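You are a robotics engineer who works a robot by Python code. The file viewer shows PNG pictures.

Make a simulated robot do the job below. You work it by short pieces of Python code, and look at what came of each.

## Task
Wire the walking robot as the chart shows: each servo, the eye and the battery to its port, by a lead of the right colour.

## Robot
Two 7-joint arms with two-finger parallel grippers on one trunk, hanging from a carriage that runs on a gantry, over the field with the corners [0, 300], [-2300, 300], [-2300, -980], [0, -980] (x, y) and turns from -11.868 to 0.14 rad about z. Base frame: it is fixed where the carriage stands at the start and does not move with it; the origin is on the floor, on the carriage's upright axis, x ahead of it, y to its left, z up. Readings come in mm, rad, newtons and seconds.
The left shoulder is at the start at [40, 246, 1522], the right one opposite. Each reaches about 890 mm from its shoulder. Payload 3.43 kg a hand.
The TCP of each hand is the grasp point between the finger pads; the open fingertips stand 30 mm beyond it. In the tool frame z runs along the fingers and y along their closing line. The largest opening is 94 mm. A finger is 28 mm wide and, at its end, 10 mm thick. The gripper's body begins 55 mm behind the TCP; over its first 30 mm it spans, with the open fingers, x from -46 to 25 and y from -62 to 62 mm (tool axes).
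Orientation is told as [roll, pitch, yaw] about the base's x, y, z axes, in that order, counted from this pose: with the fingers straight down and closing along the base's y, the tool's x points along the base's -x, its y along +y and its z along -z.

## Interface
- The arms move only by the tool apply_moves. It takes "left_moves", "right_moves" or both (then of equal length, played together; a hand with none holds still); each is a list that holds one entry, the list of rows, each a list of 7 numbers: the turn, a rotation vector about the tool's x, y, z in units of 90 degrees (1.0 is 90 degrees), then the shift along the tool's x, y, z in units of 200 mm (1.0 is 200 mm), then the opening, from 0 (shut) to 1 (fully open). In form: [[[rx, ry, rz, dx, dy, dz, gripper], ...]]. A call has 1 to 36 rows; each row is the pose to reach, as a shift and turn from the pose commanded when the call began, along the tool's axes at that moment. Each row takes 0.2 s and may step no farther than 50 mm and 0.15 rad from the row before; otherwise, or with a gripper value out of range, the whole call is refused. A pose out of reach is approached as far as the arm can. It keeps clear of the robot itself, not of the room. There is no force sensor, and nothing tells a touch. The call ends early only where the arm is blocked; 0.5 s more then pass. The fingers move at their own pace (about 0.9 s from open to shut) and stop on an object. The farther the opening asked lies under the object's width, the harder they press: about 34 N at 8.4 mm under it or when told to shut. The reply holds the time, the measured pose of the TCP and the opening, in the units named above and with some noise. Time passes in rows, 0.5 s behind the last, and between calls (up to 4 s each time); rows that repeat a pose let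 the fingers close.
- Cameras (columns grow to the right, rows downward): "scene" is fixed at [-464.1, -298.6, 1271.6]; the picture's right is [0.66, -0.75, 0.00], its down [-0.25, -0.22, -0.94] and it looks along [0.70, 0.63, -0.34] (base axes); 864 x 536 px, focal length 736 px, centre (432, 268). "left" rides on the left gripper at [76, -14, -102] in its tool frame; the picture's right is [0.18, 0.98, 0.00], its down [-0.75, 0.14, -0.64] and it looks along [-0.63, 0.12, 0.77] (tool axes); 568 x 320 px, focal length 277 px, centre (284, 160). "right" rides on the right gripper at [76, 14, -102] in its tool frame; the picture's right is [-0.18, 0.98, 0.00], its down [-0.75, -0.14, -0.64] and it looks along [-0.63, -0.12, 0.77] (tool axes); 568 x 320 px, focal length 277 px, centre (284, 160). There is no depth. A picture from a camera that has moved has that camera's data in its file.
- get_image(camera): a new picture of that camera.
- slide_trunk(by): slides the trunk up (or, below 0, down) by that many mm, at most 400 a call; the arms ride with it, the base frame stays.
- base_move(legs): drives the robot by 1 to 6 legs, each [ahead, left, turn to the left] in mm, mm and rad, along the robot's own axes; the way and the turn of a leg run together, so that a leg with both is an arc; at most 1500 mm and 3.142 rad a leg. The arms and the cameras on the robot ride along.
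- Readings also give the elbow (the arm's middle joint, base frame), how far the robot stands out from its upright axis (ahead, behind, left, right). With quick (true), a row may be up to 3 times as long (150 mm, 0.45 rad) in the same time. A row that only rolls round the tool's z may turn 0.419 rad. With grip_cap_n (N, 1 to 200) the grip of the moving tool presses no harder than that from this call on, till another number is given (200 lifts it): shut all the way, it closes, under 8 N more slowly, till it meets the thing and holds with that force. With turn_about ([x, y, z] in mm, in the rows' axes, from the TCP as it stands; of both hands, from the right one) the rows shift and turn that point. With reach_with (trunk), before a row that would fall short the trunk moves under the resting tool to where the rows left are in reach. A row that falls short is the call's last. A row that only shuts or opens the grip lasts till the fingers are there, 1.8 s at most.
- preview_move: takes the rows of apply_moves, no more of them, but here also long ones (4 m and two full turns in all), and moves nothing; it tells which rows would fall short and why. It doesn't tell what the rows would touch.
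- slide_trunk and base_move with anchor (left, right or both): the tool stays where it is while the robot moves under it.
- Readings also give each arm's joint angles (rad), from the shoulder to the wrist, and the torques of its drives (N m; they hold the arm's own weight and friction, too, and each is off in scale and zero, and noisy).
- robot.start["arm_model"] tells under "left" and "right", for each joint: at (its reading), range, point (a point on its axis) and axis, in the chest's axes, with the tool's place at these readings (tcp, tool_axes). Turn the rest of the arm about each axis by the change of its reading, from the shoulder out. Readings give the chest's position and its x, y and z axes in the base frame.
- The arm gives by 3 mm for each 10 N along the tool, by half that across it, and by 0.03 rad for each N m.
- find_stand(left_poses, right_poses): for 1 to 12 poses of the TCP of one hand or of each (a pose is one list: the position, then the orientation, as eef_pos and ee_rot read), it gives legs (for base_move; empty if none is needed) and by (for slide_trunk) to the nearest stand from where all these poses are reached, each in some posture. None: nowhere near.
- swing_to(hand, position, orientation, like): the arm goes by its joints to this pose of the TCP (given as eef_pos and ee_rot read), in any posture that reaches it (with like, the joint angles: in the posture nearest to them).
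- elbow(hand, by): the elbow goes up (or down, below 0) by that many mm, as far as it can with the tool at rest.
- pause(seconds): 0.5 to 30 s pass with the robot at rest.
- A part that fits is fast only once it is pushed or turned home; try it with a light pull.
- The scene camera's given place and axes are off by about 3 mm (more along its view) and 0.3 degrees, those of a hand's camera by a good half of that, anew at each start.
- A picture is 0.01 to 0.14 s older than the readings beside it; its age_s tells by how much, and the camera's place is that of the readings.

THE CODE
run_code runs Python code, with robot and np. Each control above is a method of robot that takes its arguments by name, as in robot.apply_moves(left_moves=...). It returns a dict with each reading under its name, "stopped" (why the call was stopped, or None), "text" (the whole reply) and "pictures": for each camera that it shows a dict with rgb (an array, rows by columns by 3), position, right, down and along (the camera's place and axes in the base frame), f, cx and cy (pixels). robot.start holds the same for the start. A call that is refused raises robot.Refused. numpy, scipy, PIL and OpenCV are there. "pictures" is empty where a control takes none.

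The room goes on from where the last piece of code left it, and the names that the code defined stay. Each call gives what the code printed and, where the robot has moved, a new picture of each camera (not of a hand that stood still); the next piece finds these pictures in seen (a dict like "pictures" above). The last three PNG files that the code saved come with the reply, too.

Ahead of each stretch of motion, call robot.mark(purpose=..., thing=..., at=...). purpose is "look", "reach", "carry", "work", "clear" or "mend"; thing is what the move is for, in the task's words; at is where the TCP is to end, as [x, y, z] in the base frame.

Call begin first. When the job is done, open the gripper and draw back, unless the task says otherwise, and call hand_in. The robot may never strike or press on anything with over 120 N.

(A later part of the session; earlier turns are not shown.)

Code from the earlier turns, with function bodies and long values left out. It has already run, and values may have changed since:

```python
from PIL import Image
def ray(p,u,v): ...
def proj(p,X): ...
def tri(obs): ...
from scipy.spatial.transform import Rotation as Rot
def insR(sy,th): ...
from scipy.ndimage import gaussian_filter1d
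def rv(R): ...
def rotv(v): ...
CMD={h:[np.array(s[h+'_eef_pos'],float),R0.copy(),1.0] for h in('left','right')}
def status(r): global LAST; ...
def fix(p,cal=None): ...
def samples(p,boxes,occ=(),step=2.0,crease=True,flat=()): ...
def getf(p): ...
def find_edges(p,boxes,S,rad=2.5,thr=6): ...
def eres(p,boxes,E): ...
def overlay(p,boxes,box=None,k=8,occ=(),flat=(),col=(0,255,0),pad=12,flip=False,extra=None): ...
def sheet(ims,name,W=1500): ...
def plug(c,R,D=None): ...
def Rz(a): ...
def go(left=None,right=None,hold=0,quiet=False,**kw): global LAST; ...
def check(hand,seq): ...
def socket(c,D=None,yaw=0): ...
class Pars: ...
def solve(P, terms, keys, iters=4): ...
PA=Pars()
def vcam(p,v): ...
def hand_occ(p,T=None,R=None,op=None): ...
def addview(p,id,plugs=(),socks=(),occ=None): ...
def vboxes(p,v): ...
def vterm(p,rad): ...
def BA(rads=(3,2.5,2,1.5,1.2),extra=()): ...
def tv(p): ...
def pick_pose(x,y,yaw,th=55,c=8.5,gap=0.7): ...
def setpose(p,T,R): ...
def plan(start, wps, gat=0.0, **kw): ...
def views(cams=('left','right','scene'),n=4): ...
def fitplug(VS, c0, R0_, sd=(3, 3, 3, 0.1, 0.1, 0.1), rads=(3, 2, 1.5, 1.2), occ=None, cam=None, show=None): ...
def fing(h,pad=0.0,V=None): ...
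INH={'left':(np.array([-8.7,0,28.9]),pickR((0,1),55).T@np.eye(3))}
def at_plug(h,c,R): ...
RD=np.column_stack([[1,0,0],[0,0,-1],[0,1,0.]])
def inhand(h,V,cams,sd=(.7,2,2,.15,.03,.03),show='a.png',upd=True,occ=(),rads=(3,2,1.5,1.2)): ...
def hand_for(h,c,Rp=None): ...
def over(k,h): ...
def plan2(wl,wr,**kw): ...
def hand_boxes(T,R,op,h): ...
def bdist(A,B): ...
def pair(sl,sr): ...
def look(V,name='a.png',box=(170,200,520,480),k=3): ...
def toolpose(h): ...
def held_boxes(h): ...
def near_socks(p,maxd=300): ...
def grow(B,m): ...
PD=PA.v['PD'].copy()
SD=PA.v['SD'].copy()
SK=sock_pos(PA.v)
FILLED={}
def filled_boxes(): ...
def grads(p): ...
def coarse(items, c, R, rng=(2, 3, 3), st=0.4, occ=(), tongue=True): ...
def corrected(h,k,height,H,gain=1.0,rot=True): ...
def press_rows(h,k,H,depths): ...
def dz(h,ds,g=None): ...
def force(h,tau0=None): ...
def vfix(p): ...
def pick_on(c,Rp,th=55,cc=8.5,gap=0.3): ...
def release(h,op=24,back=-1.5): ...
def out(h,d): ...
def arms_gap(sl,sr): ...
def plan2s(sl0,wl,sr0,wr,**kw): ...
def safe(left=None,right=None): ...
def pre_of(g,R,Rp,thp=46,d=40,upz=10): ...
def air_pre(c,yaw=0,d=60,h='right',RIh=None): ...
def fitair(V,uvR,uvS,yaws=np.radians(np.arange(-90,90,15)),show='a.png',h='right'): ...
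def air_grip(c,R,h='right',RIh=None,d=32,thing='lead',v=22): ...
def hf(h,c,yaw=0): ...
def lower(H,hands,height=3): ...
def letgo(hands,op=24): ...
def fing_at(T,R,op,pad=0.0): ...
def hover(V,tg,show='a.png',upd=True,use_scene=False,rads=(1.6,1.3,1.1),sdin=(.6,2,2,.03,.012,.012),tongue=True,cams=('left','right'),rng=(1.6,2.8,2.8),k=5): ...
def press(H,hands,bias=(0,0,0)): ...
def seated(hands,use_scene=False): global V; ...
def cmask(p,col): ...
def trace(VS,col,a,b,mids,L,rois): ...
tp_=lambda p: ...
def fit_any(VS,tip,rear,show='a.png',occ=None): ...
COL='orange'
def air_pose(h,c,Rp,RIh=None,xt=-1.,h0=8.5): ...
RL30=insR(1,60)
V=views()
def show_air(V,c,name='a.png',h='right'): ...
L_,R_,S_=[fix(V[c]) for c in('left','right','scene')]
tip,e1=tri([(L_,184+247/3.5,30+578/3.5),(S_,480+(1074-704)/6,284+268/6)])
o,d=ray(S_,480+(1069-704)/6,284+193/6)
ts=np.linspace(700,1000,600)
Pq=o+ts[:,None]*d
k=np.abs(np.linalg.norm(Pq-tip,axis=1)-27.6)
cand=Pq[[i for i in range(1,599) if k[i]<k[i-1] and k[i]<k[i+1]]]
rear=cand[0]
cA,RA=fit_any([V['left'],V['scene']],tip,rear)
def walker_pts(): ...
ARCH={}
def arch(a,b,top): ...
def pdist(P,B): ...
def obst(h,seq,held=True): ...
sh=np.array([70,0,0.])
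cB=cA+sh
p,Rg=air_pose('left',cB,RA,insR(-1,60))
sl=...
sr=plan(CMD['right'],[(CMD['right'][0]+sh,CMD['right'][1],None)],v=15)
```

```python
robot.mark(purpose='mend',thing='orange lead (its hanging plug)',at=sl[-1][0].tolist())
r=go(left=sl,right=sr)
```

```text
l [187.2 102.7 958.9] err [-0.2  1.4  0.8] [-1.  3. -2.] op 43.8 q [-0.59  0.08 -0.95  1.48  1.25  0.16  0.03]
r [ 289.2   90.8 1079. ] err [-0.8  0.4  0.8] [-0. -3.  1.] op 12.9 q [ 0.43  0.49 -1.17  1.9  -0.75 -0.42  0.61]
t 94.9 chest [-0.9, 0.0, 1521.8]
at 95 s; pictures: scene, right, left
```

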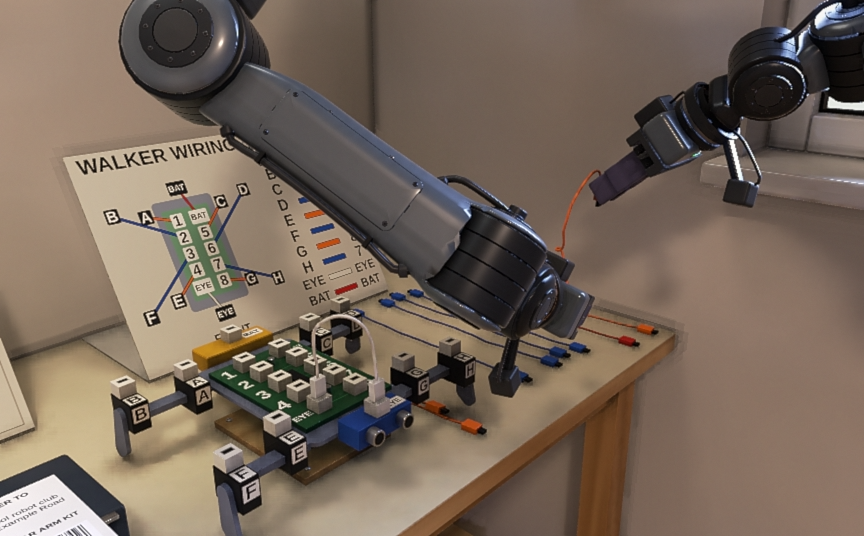

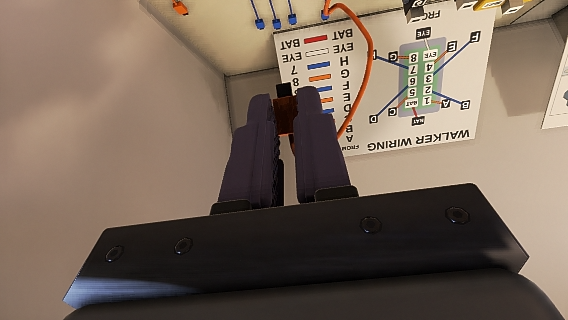

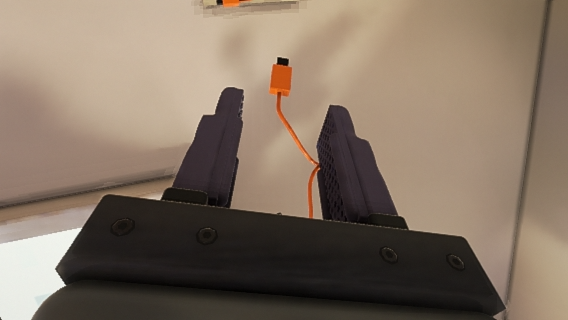

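```python
def refit(V,cams,c0,R0_,rng=(7,5,7),show='a.png'):
    occ=fing('left')+fing('right')+[b for h in('left','right') for b in hand_boxes(*toolpose(h),13,h)[5:8]]; items=[(V[c],fix(V[c])) for c in cams]
    g=coarse(items,c0,R0_,rng=rng,st=0.7,occ=occ)
    c,R=fitplug([V[c] for c in cams],c0+R0_@g,R0_,sd=(2,2,2,.1,.2,.1),occ=occ,show=show,rads=(3,2.5,2,1.5,1.2)); print('shift',R0_.T@(c-c0),'turn',np.degrees(rv(R0_.T@R)),'at',c)
    return c,R
V=views(); cB,RB=refit(V,['left','scene'],cB,RA)
overlay(V['left'],[],(184,30,384,210),3.5).save('b.png')
```

```text
fit [(100, 0.19), 0] sd [0.07 0.58 0.77] [0.6 0.7 0.3]
shift [-0.07 -1.31 -1.52] turn [ 0.97 -1.85 -0.5 ] at [259.59 123.45 926.69]
at 95 s; pictures: a.png, b.png
```

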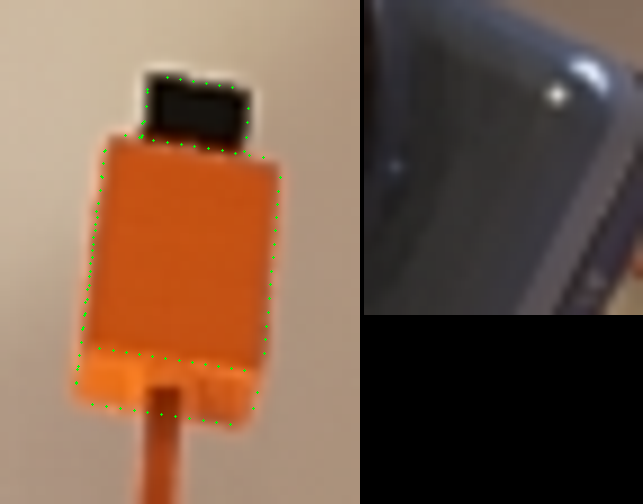

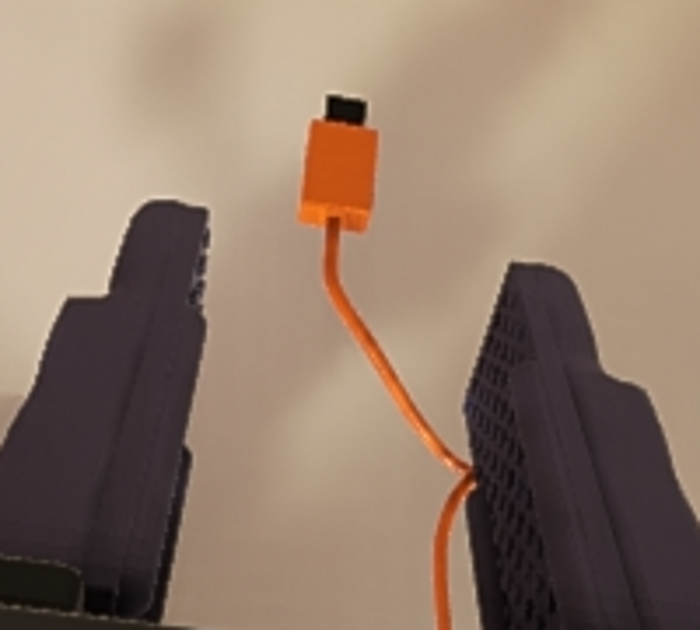

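```python
p,Rg=air_pose('left',cB,RB,insR(-1,60))
seq=plan(CMD['left'],[(p,Rg,None)],v=18); safe(seq)
robot.mark(purpose='mend',thing='orange lead (its hanging plug)',at=p.tolist())
r=go(left=seq+[seq[-1],(p,Rg,0.0)],hold=1)
T,Rt=toolpose('left'); ci=Rt.T@(cB-T); ci[1]=0; INH['left']=(ci,Rg.T@RB@np.diag([-1.,1,-1])); print(INH['left'])
V=views(); inhand('left',V,['left'],sd=(.5,1,1,.05,.02,.02))
```

```text
l [235.1 116.2 934.6] err [ 1.6  0.4 -1.4] [-2.  1. -1.] op 13.1 q [-0.52  0.04 -0.83  1.4   1.13  0.18  0.07]
r [ 289.3   90.5 1079. ] err [-0.7  0.1  0.8] [-0. -3.  1.] op 12.9 q [ 0.43  0.49 -1.17  1.9  -0.75 -0.42  0.61]
t 97.3 chest [-0.9, -0.1, 1522.1]
(array([-2.4 ,  0.  , 26.63]), array([[-0.  ,  0.5 ,  0.87],
       [ 1.  ,  0.  , -0.  ],
       [ 0.  ,  0.87, -0.5 ]]))
  fit [(55, 0.23)] sd [0.12 0.42 0.74] [1.2 1.  0.3]
left plug [259.79 122.77 926.29] tilt [-10.5 -39.7  93.7] in tool [-2.24 -0.5  26.77] change [-0.5   0.2   0.06] [ 3.6 -0.2 -1.1]
at 97 s; pictures: scene, left, a.png
```

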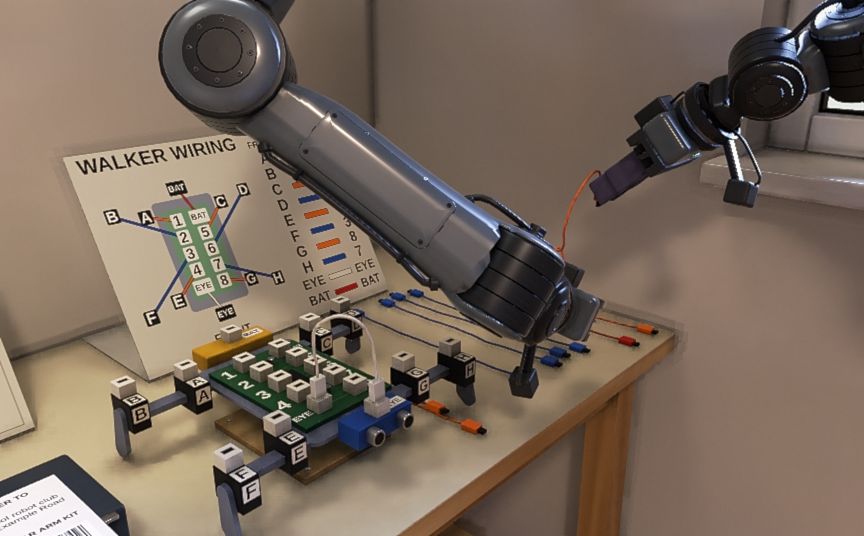

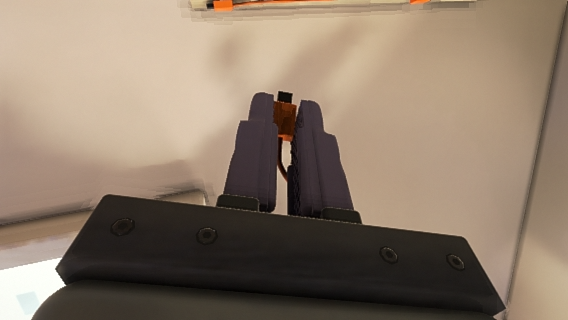

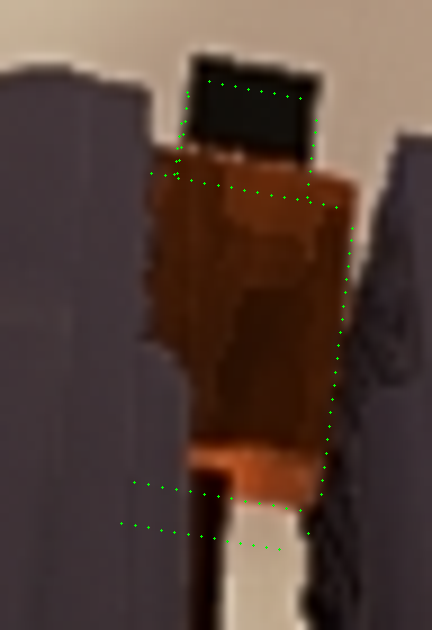

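```python
INH['left']=(np.array([-1.6,0,28.4]),RL30.T@RD)
tg={'left':'4','right':'E'}
wl=[(*hand_for('left',(235,190,975),rotv([0,-.25,0])@Rz(.7)@RD),None),hf('left',(110,290,990),.1),hf('left',(-35,300,985)),hf('left',over('4',22))]
wr=[hf('right',(235,130,1050)),hf('right',(70,220,1035)),hf('right',(-105,235,1030)),hf('right',(-119,208,990)),hf('right',over('E',22))]
sl,sr=plan2(wl,wr,v=30,rnd=6); check('left',sl);check('right',sr);pair(sl,sr);obst('left',sl);obst('right',sr)
```

```text
left 23 rows ok True margin 0.33 j4 {'wallx': 242, 'wally': 63, 'sill': 196, 'chart': 153, 'table': 57, 'walker': -17} | every row is in reach
right 23 rows ok True margin 0.54 j4 {'wallx': 154, 'wally': 472, 'sill': 72, 'chart': 335, 'table': 118, 'walker': 25} | right hand would fall short: row 11, 12, 13, 14, 15, 16, 17, 18, 19, 20, 21, 22, 23 (row 11: the arm would meet the other arm; short by 25.0 mm and 0.0 rad; another posture of the arm reaches the last pose; with reach_with the robot looks for a place from which the rows are in reach)
hands gap [84 62 37 13  0  0  0  0  0 15 31 45 60 78 91 93 92 92 87 74 58 45 39] 
plug dist [132 122 114 110 110 114 120 129 138 142 140 139 141 144 144 141 137 132 123 108  93  80  75]
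both: every row is in reach
left walker [ 40  19  14  14  23  36  55  79 100  98  86  82  83  92  94  86  82  70  66  56  39  28  24]
left white [ 69  60  66  72  75  89 111 135 155 170 171 169 168 167 157 134 112  93  79  62  42  28  23]
right walker [212 197 179 161 145 132 122 116 113 112 110 109 109 107  98  94  93  91  83  65  45  30  24]
at 97 s; pictures: scene
```

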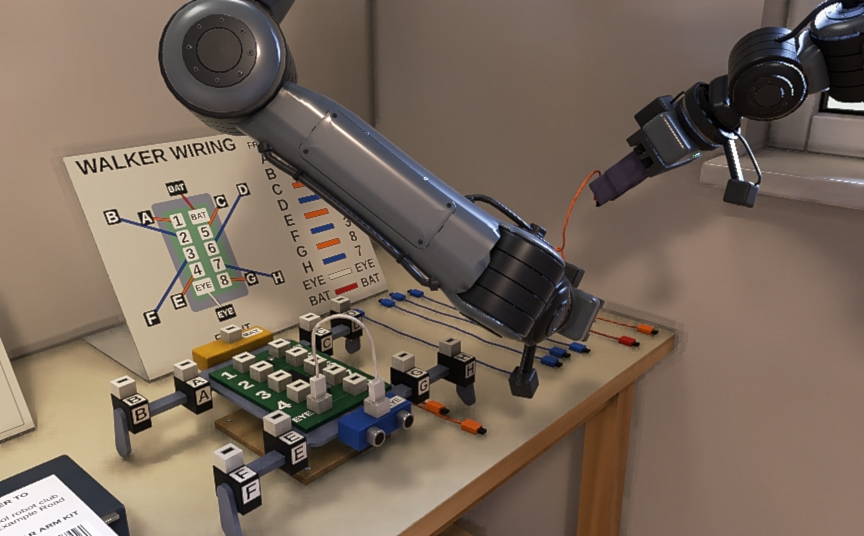

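```python
def sync(wl,wr,v=32,w=0.12,rnd=6,gat=0.4):
    st=[CMD['left'],CMD['right']]; W=[wl,wr]; X=[[np.r_[s_[0],Rot.from_matrix(s_[1]).as_quat()]] for s_ in st]; cur=[(s_[0],s_[1]) for s_ in st]
    for pr in zip(wl,wr):
        ws=[rv(q[1]@c[1].T) for q,c in zip(pr,cur)]
        L=max(max(np.linalg.norm(np.array(q[0])-c[0])/50,np.linalg.norm(w_)/.15) for q,c,w_ in zip(pr,cur,ws)); m=max(2,int(L*12))
        for i in(0,1):
            for u in np.arange(1,m+1)/m:
                q=Rot.from_matrix(rotv(ws[i]*u)@cur[i][1]).as_quat(); q=q if q@X[i][-1][3:]>0 else -q
                X[i].append(np.r_[cur[i][0]+(np.array(pr[i][0])-cur[i][0])*u,q])
        cur=[(np.array(q[0],float),q[1]) for q in pr]
    X=np.hstack([np.array(x) for x in X])
    if rnd and len(wl)>1:
        k=min(len(X)-1,int(4*rnd)); Y=np.vstack([2*X[0]-X[k:0:-1],X,2*X[-1]-X[-2:-k-2:-1]])
        X2=gaussian_filter1d(Y,rnd,axis=0,mode='nearest')[k:k+len(X)]; X2[0]=X[0];X2[-1]=X[-1]; X=X2
    ds=1e-6
    for o in(0,7):
        Rr=Rot.from_quat(X[:,o+3:o+7]); ds=np.maximum(ds,np.maximum(np.linalg.norm(np.diff(X[:,o:o+3],axis=0),axis=1)/v,(Rr[1:]*Rr[:-1].inv()).magnitude()/w))
    S=np.r_[0,np.cumsum(ds)]; n=max(2,int(np.ceil(S[-1]+2))); vel=np.ones(n)
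    if n>=5: vel[0]=.4;vel[1]=.8;vel[-1]=.3;vel[-2]=.65;vel[-3]=.9
    u=np.cumsum(vel)/vel.sum()*S[-1]; Xi=np.stack([np.interp(u,S,X[:,j]) for j in range(14)],1); out_=[]
    for i,o in enumerate((0,7)):
        g=[q[2] for q in W[i] if q[2] is not None]; g1=g[-1]/94. if g else st[i][2]
        out_.append([(x[o:o+3],Rot.from_quat(x[o+3:o+7]).as_matrix(),g1 if j>=int(gat*n) else st[i][2]) for j,x in enumerate(Xi)])
    return out_
wl=[(*hand_for('left',(250,170,975),rotv([0,-.25,0])@Rz(.7)@RD),None),hf('left',(165,250,985)),hf('left',(50,295,990)),hf('left',(-45,300,985)),hf('left',(-57,275,965)),hf('left',over('4',22))]
wr=[hf('right',(290,105,1050)),hf('right',(190,170,1035)),hf('right',(30,225,1032)),hf('right',(-105,228,1028)),hf('right',(-119,208,990)),hf('right',over('E',22))]
sl,sr=sync(wl,wr); pair(sl,sr);obst('left',sl);obst('right',sr); safe(sl,sr)
robot.mark(purpose='carry',thing='orange lead to port 4 and servo E',at=sl[-1][0].tolist())
r=go(left=sl,right=sr)
```

```text
hands gap [92 88 84 82 79 78 78 81 84 85 83 82 80 79 79 78 76 73 71 69 67 67 67 68 69 64 54 44 39] 
plug dist [135 130 125 120 116 113 110 108 107 106 104 102 100  99  98  96  93  89  87  85  85  87  91  95  99  96  87  78  75]
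both: every row is in reach
left walker [ 41  23  15  16  22  32  46  66  89 109 107  99  92  88  86  84  85  90  93  89  87  77  70  69  66  54  39  28  24]
left white [ 70  63  69  77  82  93 112 135 154 174 185 189 190 192 192 188 177 162 146 131 117 103  90  81  74  59  41  28  23]
right walker [219 219 218 218 217 217 216 216 215 209 196 182 168 154 140 124 112 108 107 107 106 105  94  91  88  77  52  32  24]
l [-58.4 265.1 964.1] err [-0.  -0.7  0.4] [ 4. -0. -0.] op 13.0 q [-0.68  1.31 -1.12  2.04  0.15 -0.15 -0.24]
r [-118.3  182.7  966.7] err [0.1 0.9 0.6] [-0. -3.  1.] op 12.9 q [-0.13  0.21 -1.93  1.55  0.45 -0.47 -0.13]
t 103.6 chest [-0.9, -0.1, 1522.1]
at 104 s; pictures: scene, right, left
```

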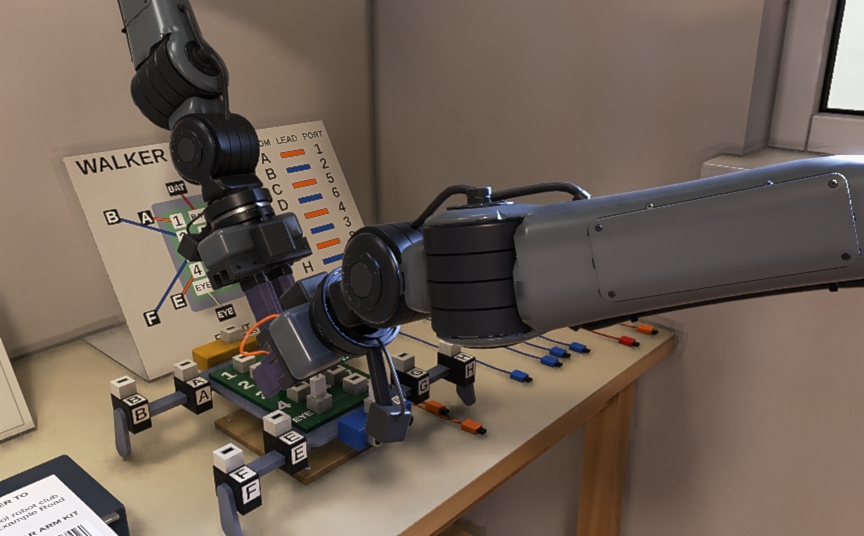

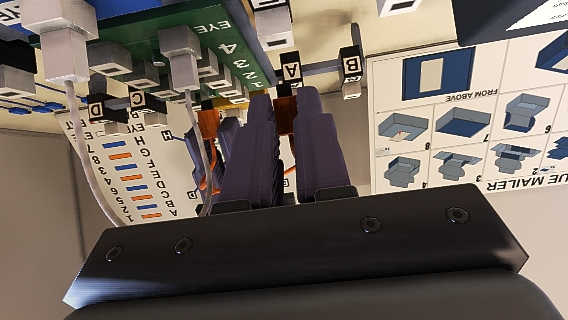

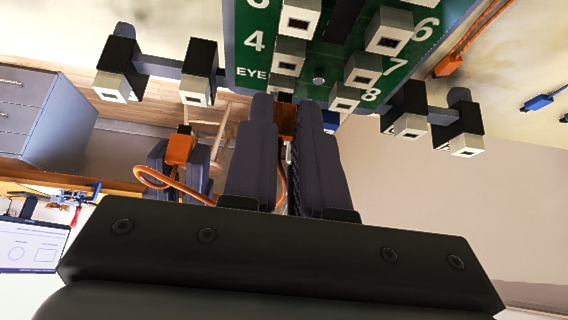

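```python
V=views(); H=hover(V,tg,sdin=(.6,2,2,.06,.012,.012))
```

```text
fit [(1368, 0.28), (1513, 0.31)] d [array([ 0.3,  2.7,  0.2,  0.5, -0.8,  0.5]), array([-0.1,  1.2, -0. ,  1. , -0.3,  0.2])]
left 4 tip-slot [ 0.53  0.5  20.35] tilt [ 1.6 -0.5  0.5] inhand change [ 0.06  2.17 -2.12] [ 1.4 -0.5 -0.5] sd [0.05 0.05 0.09]
right E tip-slot [-0.1   2.21 22.64] tilt [ 0.1 -1.2 -0.4] inhand change [-0.45 -0.05  0.03] [ 0.   0.5 -1. ] sd [0.04 0.03 0.11]
at 104 s; pictures: a.png
```

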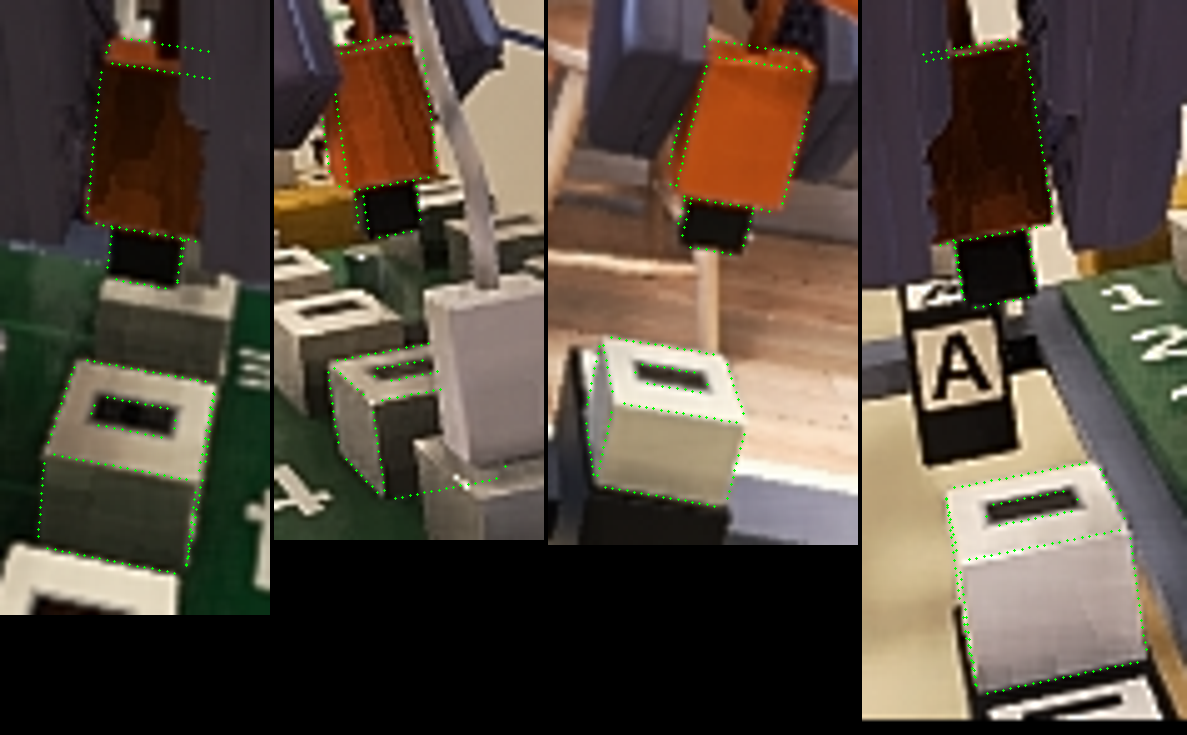

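```python
def near(H,hands,height=2.5,**kw):
    global V
    lower(H,hands,height)
    V=views(); return hover(V,{h:tg[h] for h in hands},rng=(.4,.8,.8),k=6,sdin=(.3,.4,.4,.01,.01,.01),**kw)
H=near(H,['left','right'])
```

```text
l [-58.9 266.8 946.3] err [-0.6  0.3  0.9] [ 2. -3.  4.] op 13.0 q [-0.65  1.26 -1.11  1.96  0.1  -0.09 -0.24]
r [-116.8  179.6  946.5] err [0.6 0.  0.5] [ 3.  1. -5.] op 12.9 q [-0.13  0.21 -1.9   1.49  0.39 -0.42 -0.08]
t 104.8 chest [-0.9, -0.2, 1522.1]
  fit [(1509, 0.3), (1432, 0.3)] d [array([ 0.4,  1.4, -0.9,  1.6, -0.5,  0.4]), array([-0.5,  0.6, -0.8,  0.4, -1.3,  0.4])]
left 4 tip-slot [-0.3  -0.37  1.88] tilt [0.3 0.1 0.6] inhand change [ 0.06  0.05 -0.16] [ 0.4 -0.4  0.2] sd [0.04 0.05 0.09]
right E tip-slot [ 0.14 -1.43  1.74] tilt [ 0.3  0.2 -0.7] inhand change [ 0.    0.   -0.07] [ 0.1  0.2 -0. ] sd [0.04 0.03 0.11]
at 105 s; pictures: scene, right, left, a.png
```

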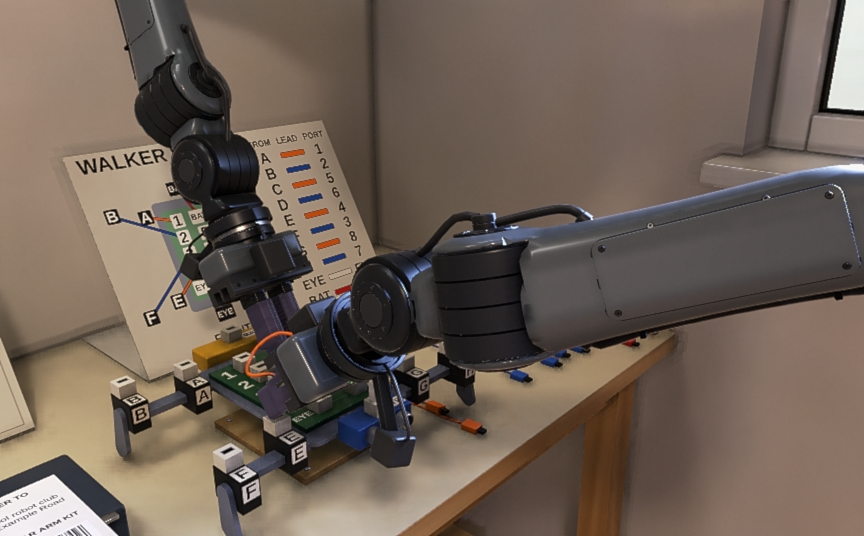

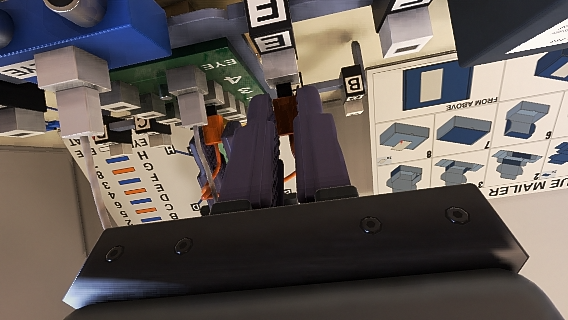

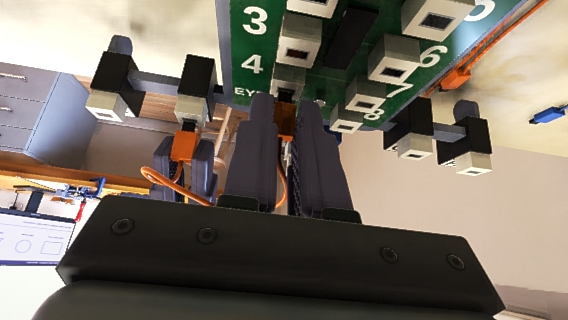

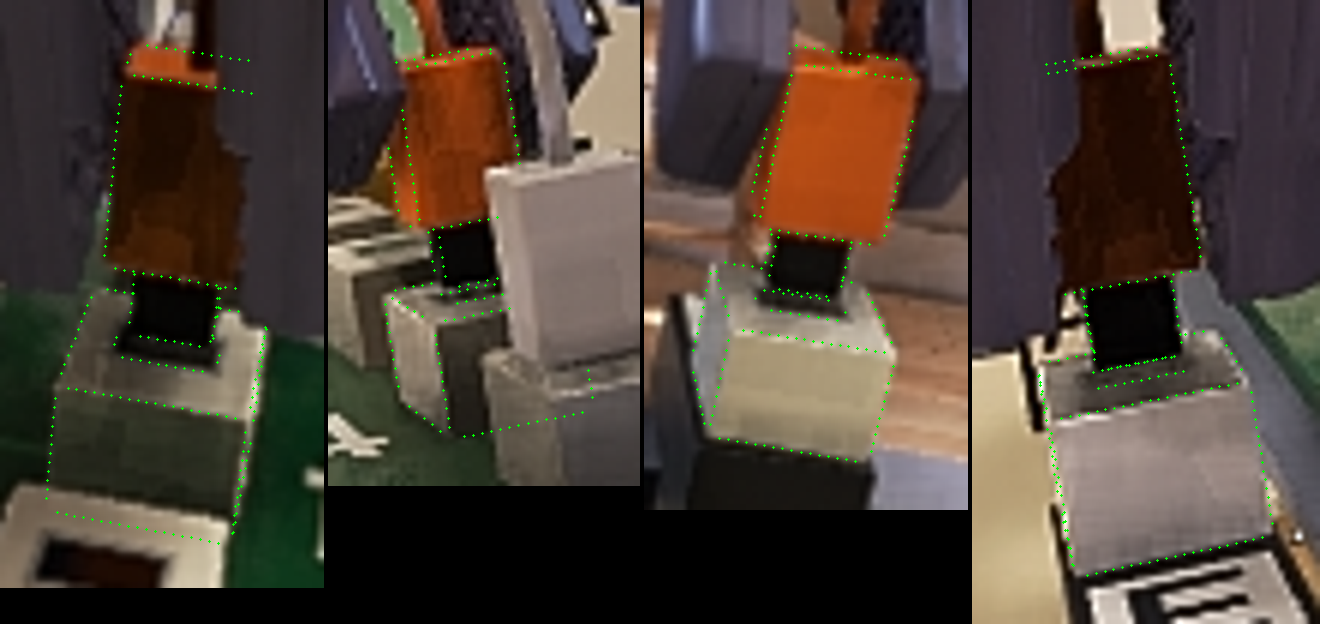

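```python
def press(H,hands,bias=(0,0,0),deep=-14.5,pull=-5.5):
    z0={h:LAST[h+'_eef_pos'][2] for h in hands}; h0={h:H[h][2][2] for h in hands}
    est=lambda h:round(float(h0[h]+LAST[h+'_eef_pos'][2]-z0[h]),1)
    base={h:corrected(h,tg[h],0,H,rot=False) for h in hands}
    lean={h:-CMD[h][1][:,2]*[1,1,0]/np.linalg.norm(CMD[h][1][:2,2]) for h in hands}
    mk=lambda ds,s=0.3:{h:[(base[h][0]+[0,0,d]+lean[h]*s+bias,base[h][1],CMD[h][2]) for d in ds] for h in hands}
    tq={h:np.array(LAST[h+'_joint torques']) for h in hands}; F=lambda:[round(float(force(h,tq[h])[2]),1) for h in hands]
    robot.mark(purpose='work',thing='%s lead into %s'%(COL,' and '.join(tg[h] for h in hands)),at=(base[hands[0]][0]+[0,0,-8]).tolist())
    go(**mk([1.5,0.5,-1.2,-3,-5,-6]),quiet=True); e={h:est(h) for h in hands}; print('entered (cmd -6)',e,F())
    if max(e.values())>-2.0: status(LAST); print('NOT ENTERED'); return False
    go(**mk([-9,-12,deep,deep],0.7),quiet=True); e1={h:est(h) for h in hands}; print('pressed',e1,F())
    robot.mark(purpose='work',thing='%s lead: light pull'%COL,at=(base[hands[0]][0]+[0,0,-6]).tolist())
    go(**mk([-9,pull,pull]),quiet=True); e2={h:est(h) for h in hands}; print('pulled (cmd %.1f)'%pull,e2,F())
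    return True
ok=press(H,['left','right'],pull=-4.3); H2=seated(['left','right'])
```

```text
entered (cmd -6) {'left': -4.4, 'right': -2.5} [-9.3, -6.5]
pressed {'left': -9.0, 'right': -7.8} [-21.4, -12.9]
pulled (cmd -4.3) {'left': -7.4, 'right': -7.3} [5.6, -0.3]
  fit [(1565, 0.35), (1257, 0.32)] d [array([ 0. ,  1.9,  0.7,  1. ,  0.7, -0.8]), array([ 0.6,  1.5, -1. ,  1. , -0.5,  0.2])]
left 4 tip-slot [-0.09  0.14 -5.81] tilt [1.  0.1 0.2] inhand change [-0.11 -0.08  0.05] [ 0.5 -0.1  0. ] sd [0.05 0.05 0.11]
right E tip-slot [-0.33 -0.61 -7.56] tilt [-1.6  0.1 -1. ] inhand change [-0.04 -0.08 -0.03] [-1.4  0.3  0. ] sd [0.04 0.03 0.13]
at 108 s; pictures: scene, right, left, a.png
```

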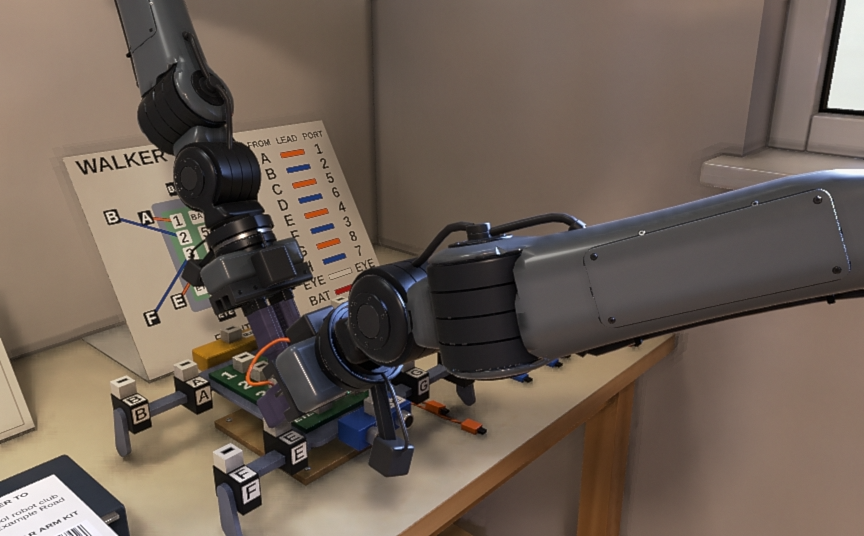

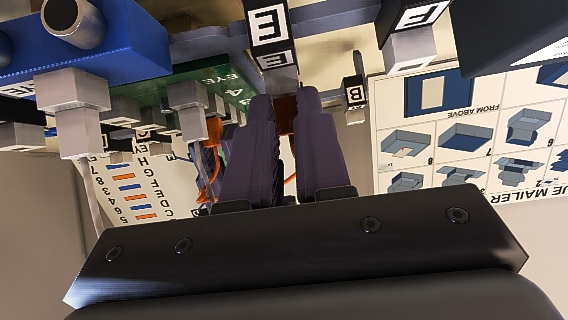

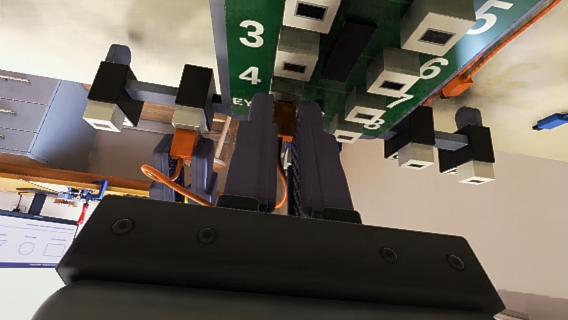

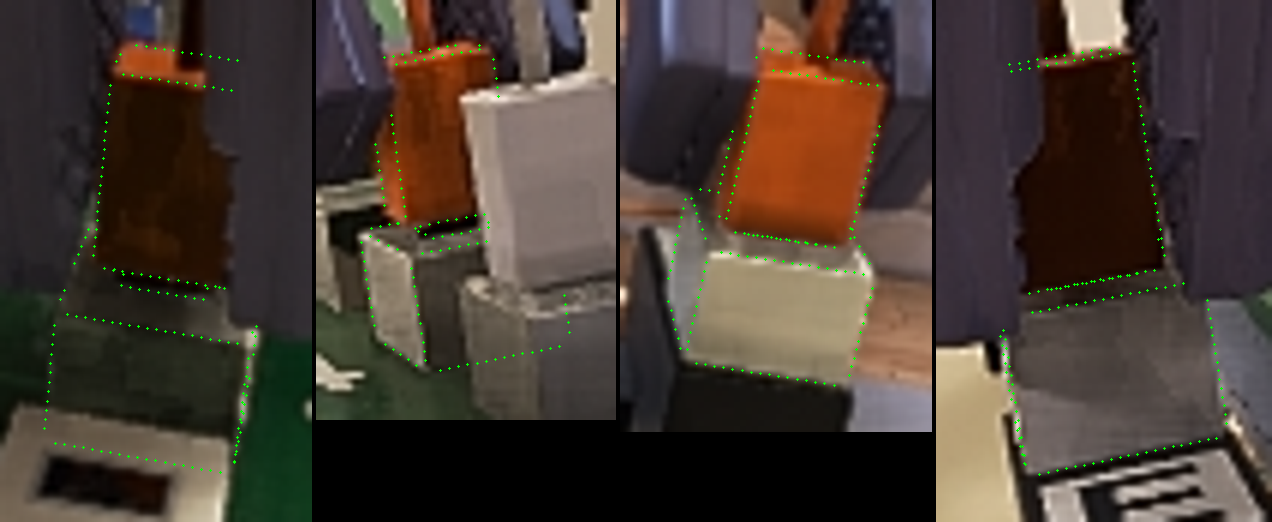

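```python
robot.mark(purpose='work',thing='orange lead out of port 4, to press it home again',at=(CMD['left'][0]+[0,0,7]).tolist())
r=go(left=dz('left',[2.5,5,7.3]),right=dz('right',[-1.5,-3.2,-3.2]),hold=1)
V=views(); H=hover(V,{'left':'4'},rng=(.4,.8,.8),k=6,sdin=(.3,.4,.4,.01,.01,.01))
```

```text
l [-57.  267.2 946.7] err [1.  0.  0.2] [-1. -3. -3.] op 13.0 q [-0.65  1.27 -1.11  1.97  0.09 -0.09 -0.24]
r [-117.5  180.5  937.1] err [ 0.  -0.2  0.4] [ 3. -0. -5.] op 12.9 q [-0.13  0.2  -1.89  1.45  0.38 -0.39 -0.07]
t 108.7 chest [0.5, -0.0, 1522.0]
  fit [(1389, 0.3), (1321, 0.33)] d [array([-0.4,  1.1,  0.9, -1. ,  0.3, -0.9]), array([-0.3,  1.1,  0.2,  0.9, -0.9,  0.4])]
left 4 tip-slot [ 0.66 -0.34  4.29] tilt [-0.2 -0.1  0.3] inhand change [-0.03 -0.12  0.26] [-0.2 -0.1 -0.2] sd [0.04 0.05 0.09]
at 109 s; pictures: scene, left, a.png
```

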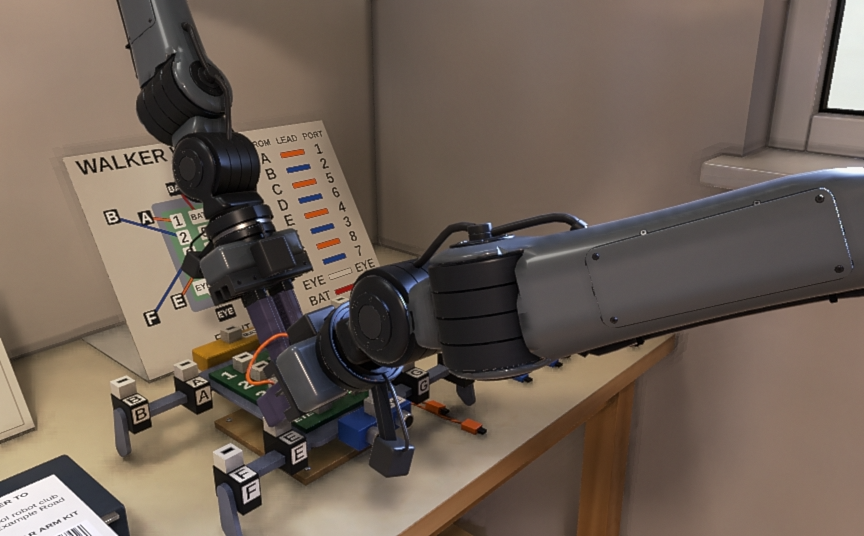

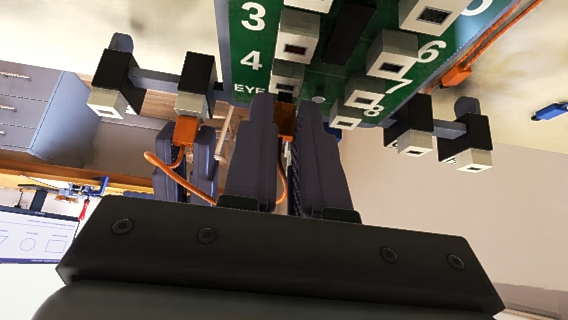

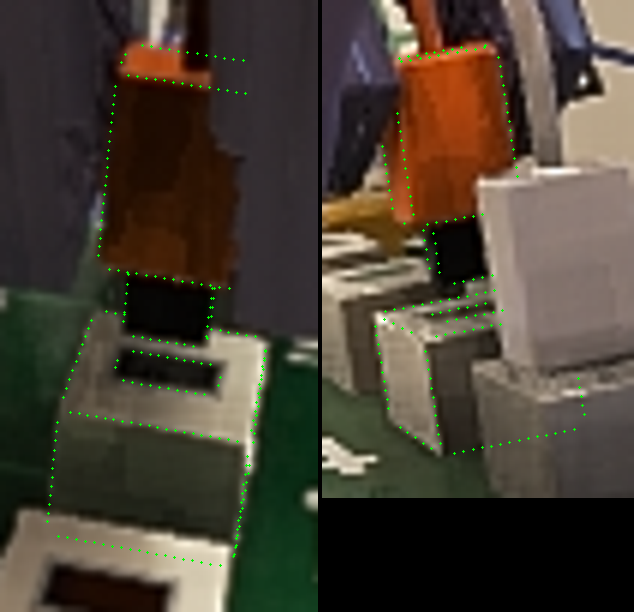

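```python
ok=press(H,['left'],pull=-6.0); H2=seated(['left','right'])
```

```text
entered (cmd -6) {'left': -5.0} [-10.7]
pressed {'left': -6.1} [-20.2]
pulled (cmd -6.0) {'left': -7.1} [-0.1]
  fit [(1577, 0.33), (1293, 0.32)] d [array([ 0.5,  1. ,  0.3,  2.5,  0.2, -0.5]), array([-0.4,  1.1,  0.2,  1.5, -1.6, -3. ])]
left 4 tip-slot [-0.31 -0.42 -7.61] tilt [-1.3 -0.2  0.2] inhand change [-0.14 -0.13 -0.17] [-1.3  0.1 -0.1] sd [0.05 0.05 0.12]
right E tip-slot [-0.24  0.33 -6.76] tilt [ 0.9  0.1 -1.2] inhand change [0.05 0.09 0.26] [0.5 0.5 0. ] sd [0.05 0.04 0.16]
at 112 s; pictures: scene, left, a.png
```

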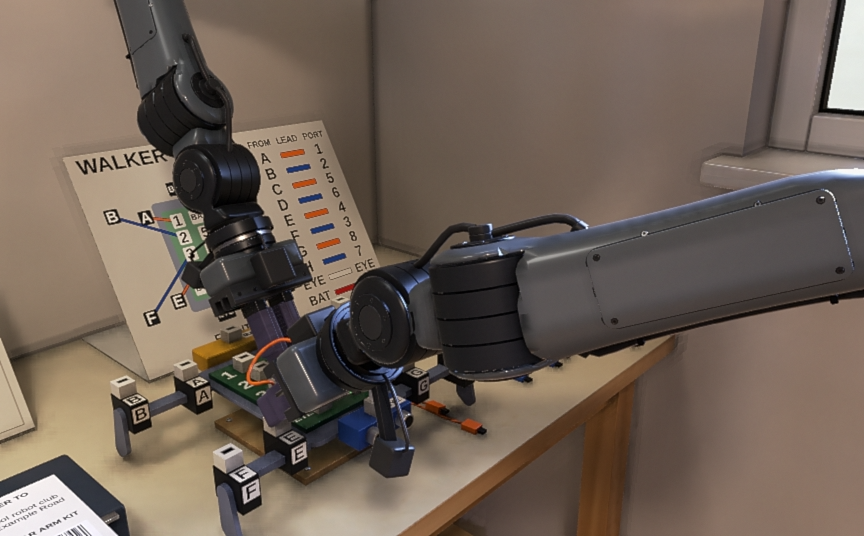

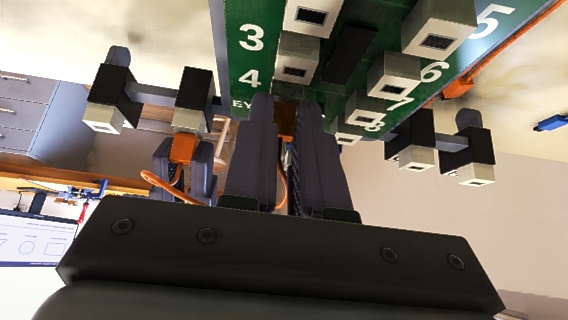

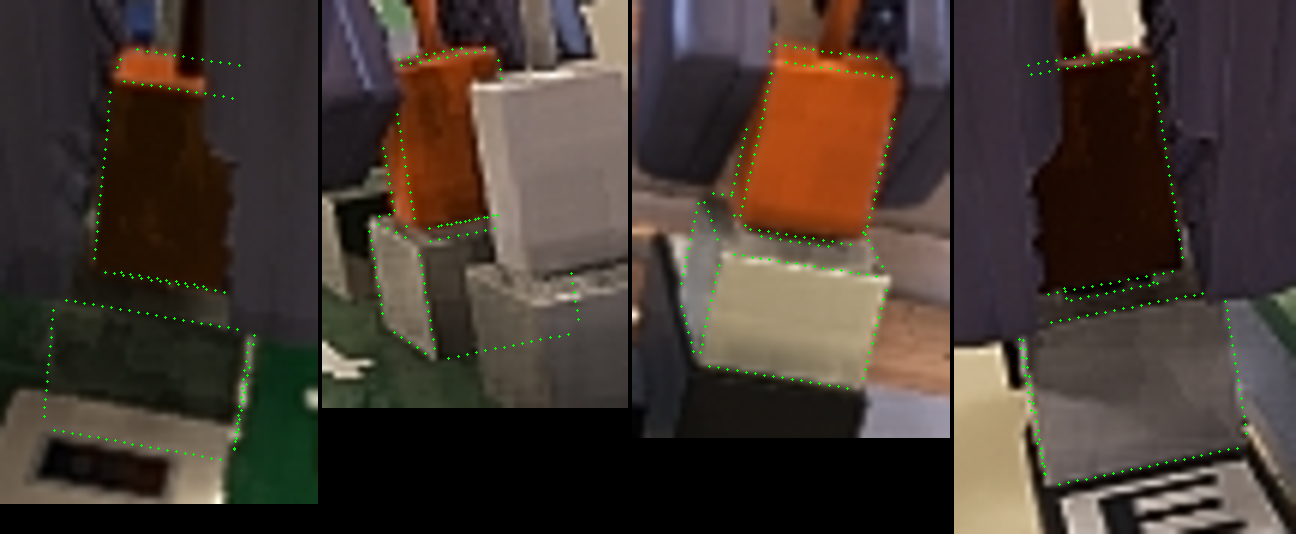

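```python
V=views(n=8)
def gam(im,g=0.6): return Image.fromarray((255*(np.asarray(im)/255.)**g).astype(np.uint8))
sheet([gam(overlay(V['left'],[],(165,108,210,168),11,flip=True)),gam(overlay(V['right'],[],(262,68,312,128),11,flip=True),0.45),gam(overlay(V['right'],[],(160,85,235,155),9,flip=True))],'a.png',1800)
for i in range(2): H2=hover(V,tg,rng=(.4,.8,.8),sdin=(.3,1,1,.04,.01,.01),tongue=False,upd=False,show=None); 
```

```text
fit [(1573, 0.33), (1291, 0.32)] d [array([ 0.5,  1. ,  0.3,  2.5,  0.2, -0.5]), array([-0.4,  1.1,  0.2,  1.5, -1.6, -3. ])]
left 4 tip-slot [-0.3  -0.48 -7.58] tilt [-1.6 -0.2  0.2] inhand change [-0.13 -0.16 -0.15] [-1.6  0.1 -0.1] sd [0.05 0.05 0.12]
right E tip-slot [-0.24  0.34 -6.76] tilt [ 1.   0.1 -1.2] inhand change [0.05 0.09 0.27] [0.5 0.5 0. ] sd [0.05 0.04 0.16]
  fit [(1573, 0.33), (1291, 0.32)] d [array([ 0.5,  1. ,  0.3,  2.5,  0.2, -0.5]), array([-0.4,  1.1,  0.2,  1.5, -1.6, -3. ])]
left 4 tip-slot [-0.3  -0.48 -7.58] tilt [-1.6 -0.2  0.2] inhand change [-0.13 -0.16 -0.15] [-1.6  0.1 -0.1] sd [0.05 0.05 0.12]
right E tip-slot [-0.24  0.34 -6.76] tilt [ 1.   0.1 -1.2] inhand change [0.05 0.09 0.27] [0.5 0.5 0. ] sd [0.05 0.04 0.16]
at 112 s; pictures: a.png
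```

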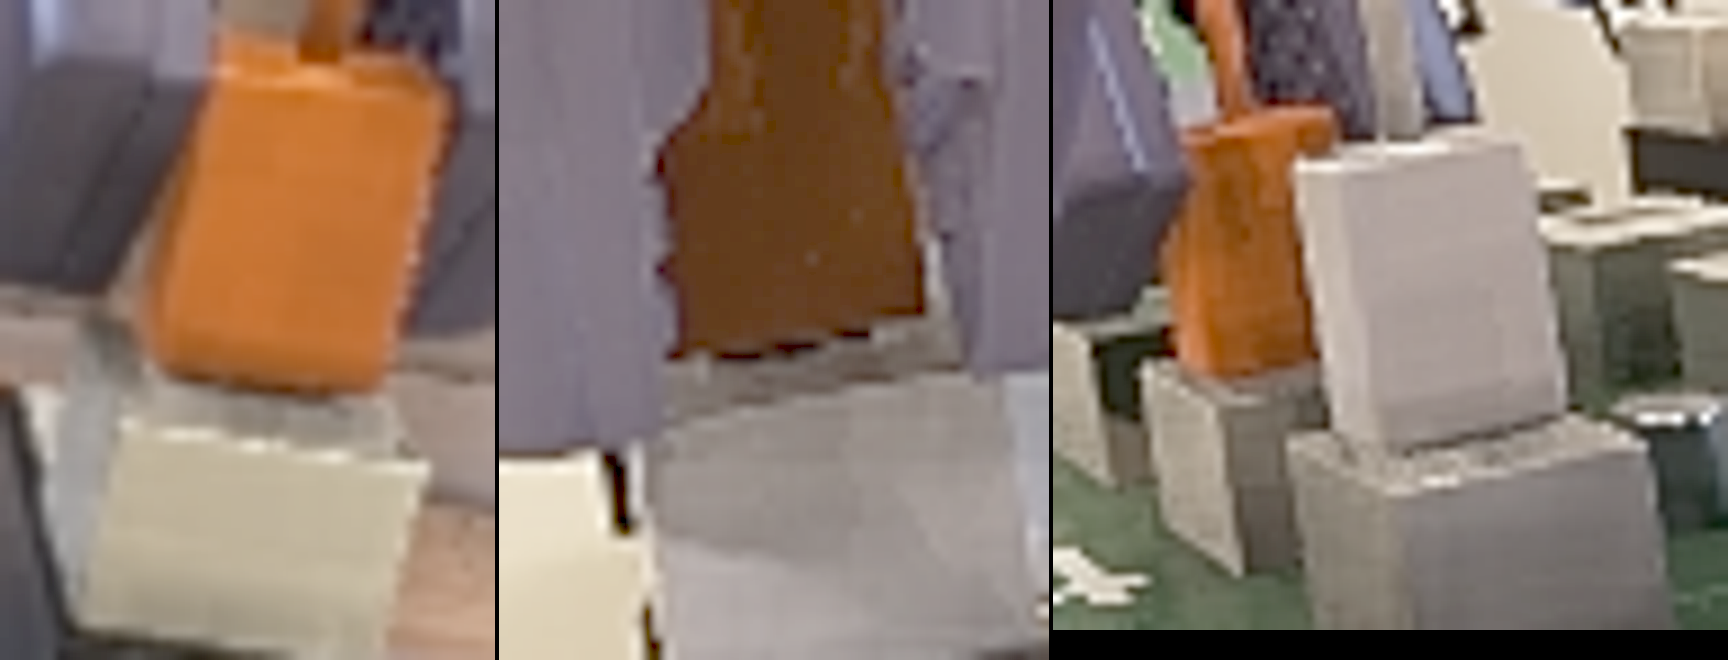

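```python
def register(V,cams=('left','right')):
    Q={}
    for c in cams:
        if c=='scene': Q[c]=fix(V[c]); Q[c]['F']=getf(V[c]); continue
        P=Pars();P.add('d',np.r_[(V[c]['Tc']-V[c]['T'])*.3+[.3,.8,.1],0,0,0],[1.]*3+[.002]*3); T,R=toolpose(c); ks=near_socks(V[c],330)
        def cam(v): q=dict(V[c]); setpose(q,T+v['d'][:3],rotv(v['d'][3:])@R); return fix(q)
        B=[b for k in ks for b in socket(SK[k],SD,PA.v['W'][2])]; fl=tuple(range(1,len(B),2)); oc=grow(fing('left')+fing('right'),1)+filled_boxes()
        for rad in(4,3,2.2,1.5,1.2):
            if not B: break
            q=cam(P.v);q['F']=getf(V[c]); E=find_edges(q,B,samples(q,B,oc,step=1.5,flat=fl),rad); solve(P,[(lambda v:eres(cam(v),B,E)/.35,['d'],1.5)],['d'],2)
        Q[c]=cam(P.v); Q[c]['F']=getf(V[c])
    return Q
def gaps(V,keys=None,cams=('left','right','scene'),show=None):
    Q=register(V,cams); ims=[]
    for k in (keys or FILLED):
        oc=grow(fing('left')+fing('right'),1)+[b for h in('left','right') for b in hand_boxes(*toolpose(h),13,h)[4:8]]+[plug(SK[j]+[0,0,10],RD)[0] for j in FILLED if j!=k]+[socket(SK[j])[0] for j in SK]; res=[]
        for c,q in Q.items():
            if (SK[k]-q['position'])@q['along']<40: continue
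            P=Pars();P.add('x',[0,0,.3],[.3,.15,2]); bx=lambda v:plug(SK[k]+v['x']+[0,0,PD[1]/2],RD)[:1]; E=None
            for rad in(2,1.5,1.2):
                E=find_edges(q,bx(P.v),samples(q,bx(P.v),oc,step=1.2),rad)
                if E is None or len(E['bi'])<12: E=None;break
                sd=solve(P,[(lambda v:eres(q,bx(v),E)/.35,['x'],1.5)],['x'],2)
            if E is not None and sd['x'][2]<.4:
                res.append('%s %.2f(%.2f)'%(c[0],P.v['x'][2],sd['x'][2]))
                if show: ims.append(gam(overlay(q,bx(P.v),k=5 if c!='scene' else 7,pad=6,occ=oc,flip=c!='scene'),.75))
        print(k,'gap',res)
    if show and ims: sheet(ims,show)
FILLED['4']=FILLED['E']='orange'
gaps(V,show='a.png')
```

```text
EYE gap ['l 0.69(0.15)', 'r 0.34(0.05)']
eye gap ['l -0.01(0.30)', 'r 0.11(0.03)']
4 gap ['l 0.24(0.09)', 'r 0.13(0.06)']
E gap ['l 0.66(0.08)', 'r 0.82(0.06)']
at 112 s; pictures: a.png
```

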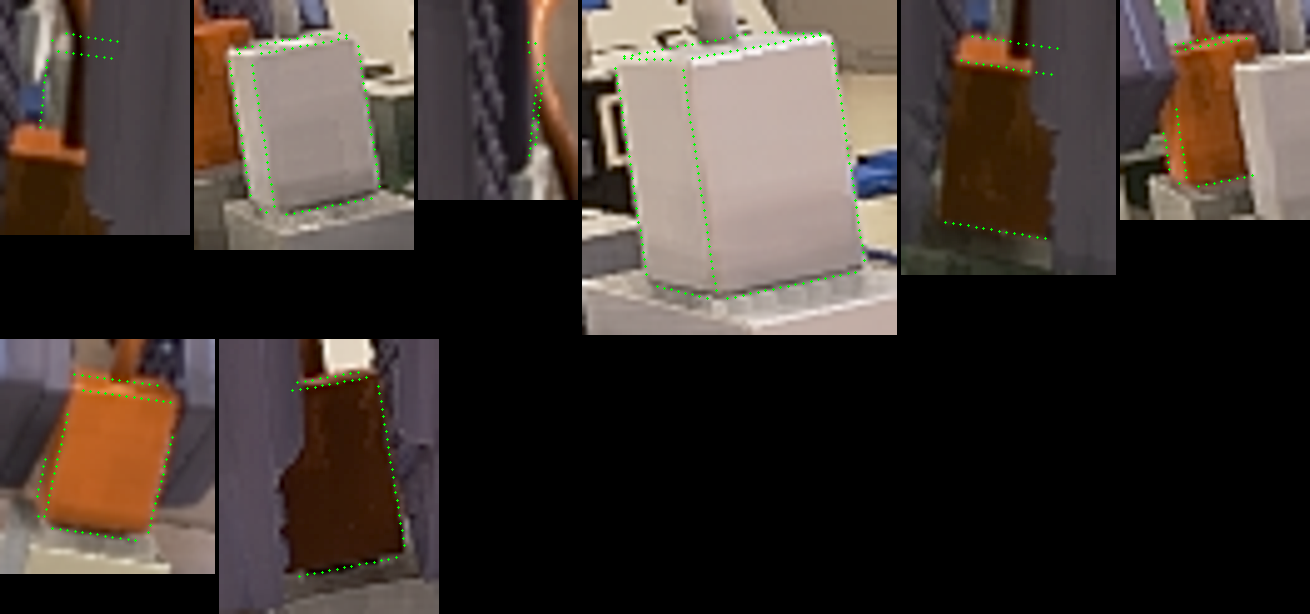

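```python
robot.mark(purpose='work',thing='orange lead out of servo E, to press it home again',at=(CMD['right'][0]+[0,0,9.5]).tolist())
r=go(right=dz('right',[3,6.5,9.5]),left=dz('left',[-1.5]),hold=1,quiet=True)
V=views(); H=hover(V,{'right':'E'},rng=(.4,.8,.8),k=6,sdin=(.3,.4,.4,.01,.01,.01),show=None)
assert H['right'][2][2]>0.5
ok=press(H,['right'],pull=-6.3); V=views(); gaps(V,['4','E'],show='a.png')
```

```text
fit [(1500, 0.32), (1245, 0.3)] d [array([ 0.5,  1. ,  0.2,  1.4, -0.9, -0.1]), array([ 0.7,  1.6, -0.2,  0.8, -0.1,  0.7])]
right E tip-slot [ 0.26 -0.49  2.86] tilt [ 0.1 -0.1 -0.9] inhand change [-0.08 -0.04 -0.44] [-0.2  0.2 -0.2] sd [0.05 0.04 0.18]
entered (cmd -6) {'right': -3.4} [-1.0]
pressed {'right': -7.7} [-7.9]
pulled (cmd -6.3) {'right': -7.4} [3.1]
4 gap ['l 0.16(0.09)', 'r 0.06(0.06)']
E gap ['l 0.35(0.07)', 'r 0.18(0.05)']
at 116 s; pictures: scene, a.png
```

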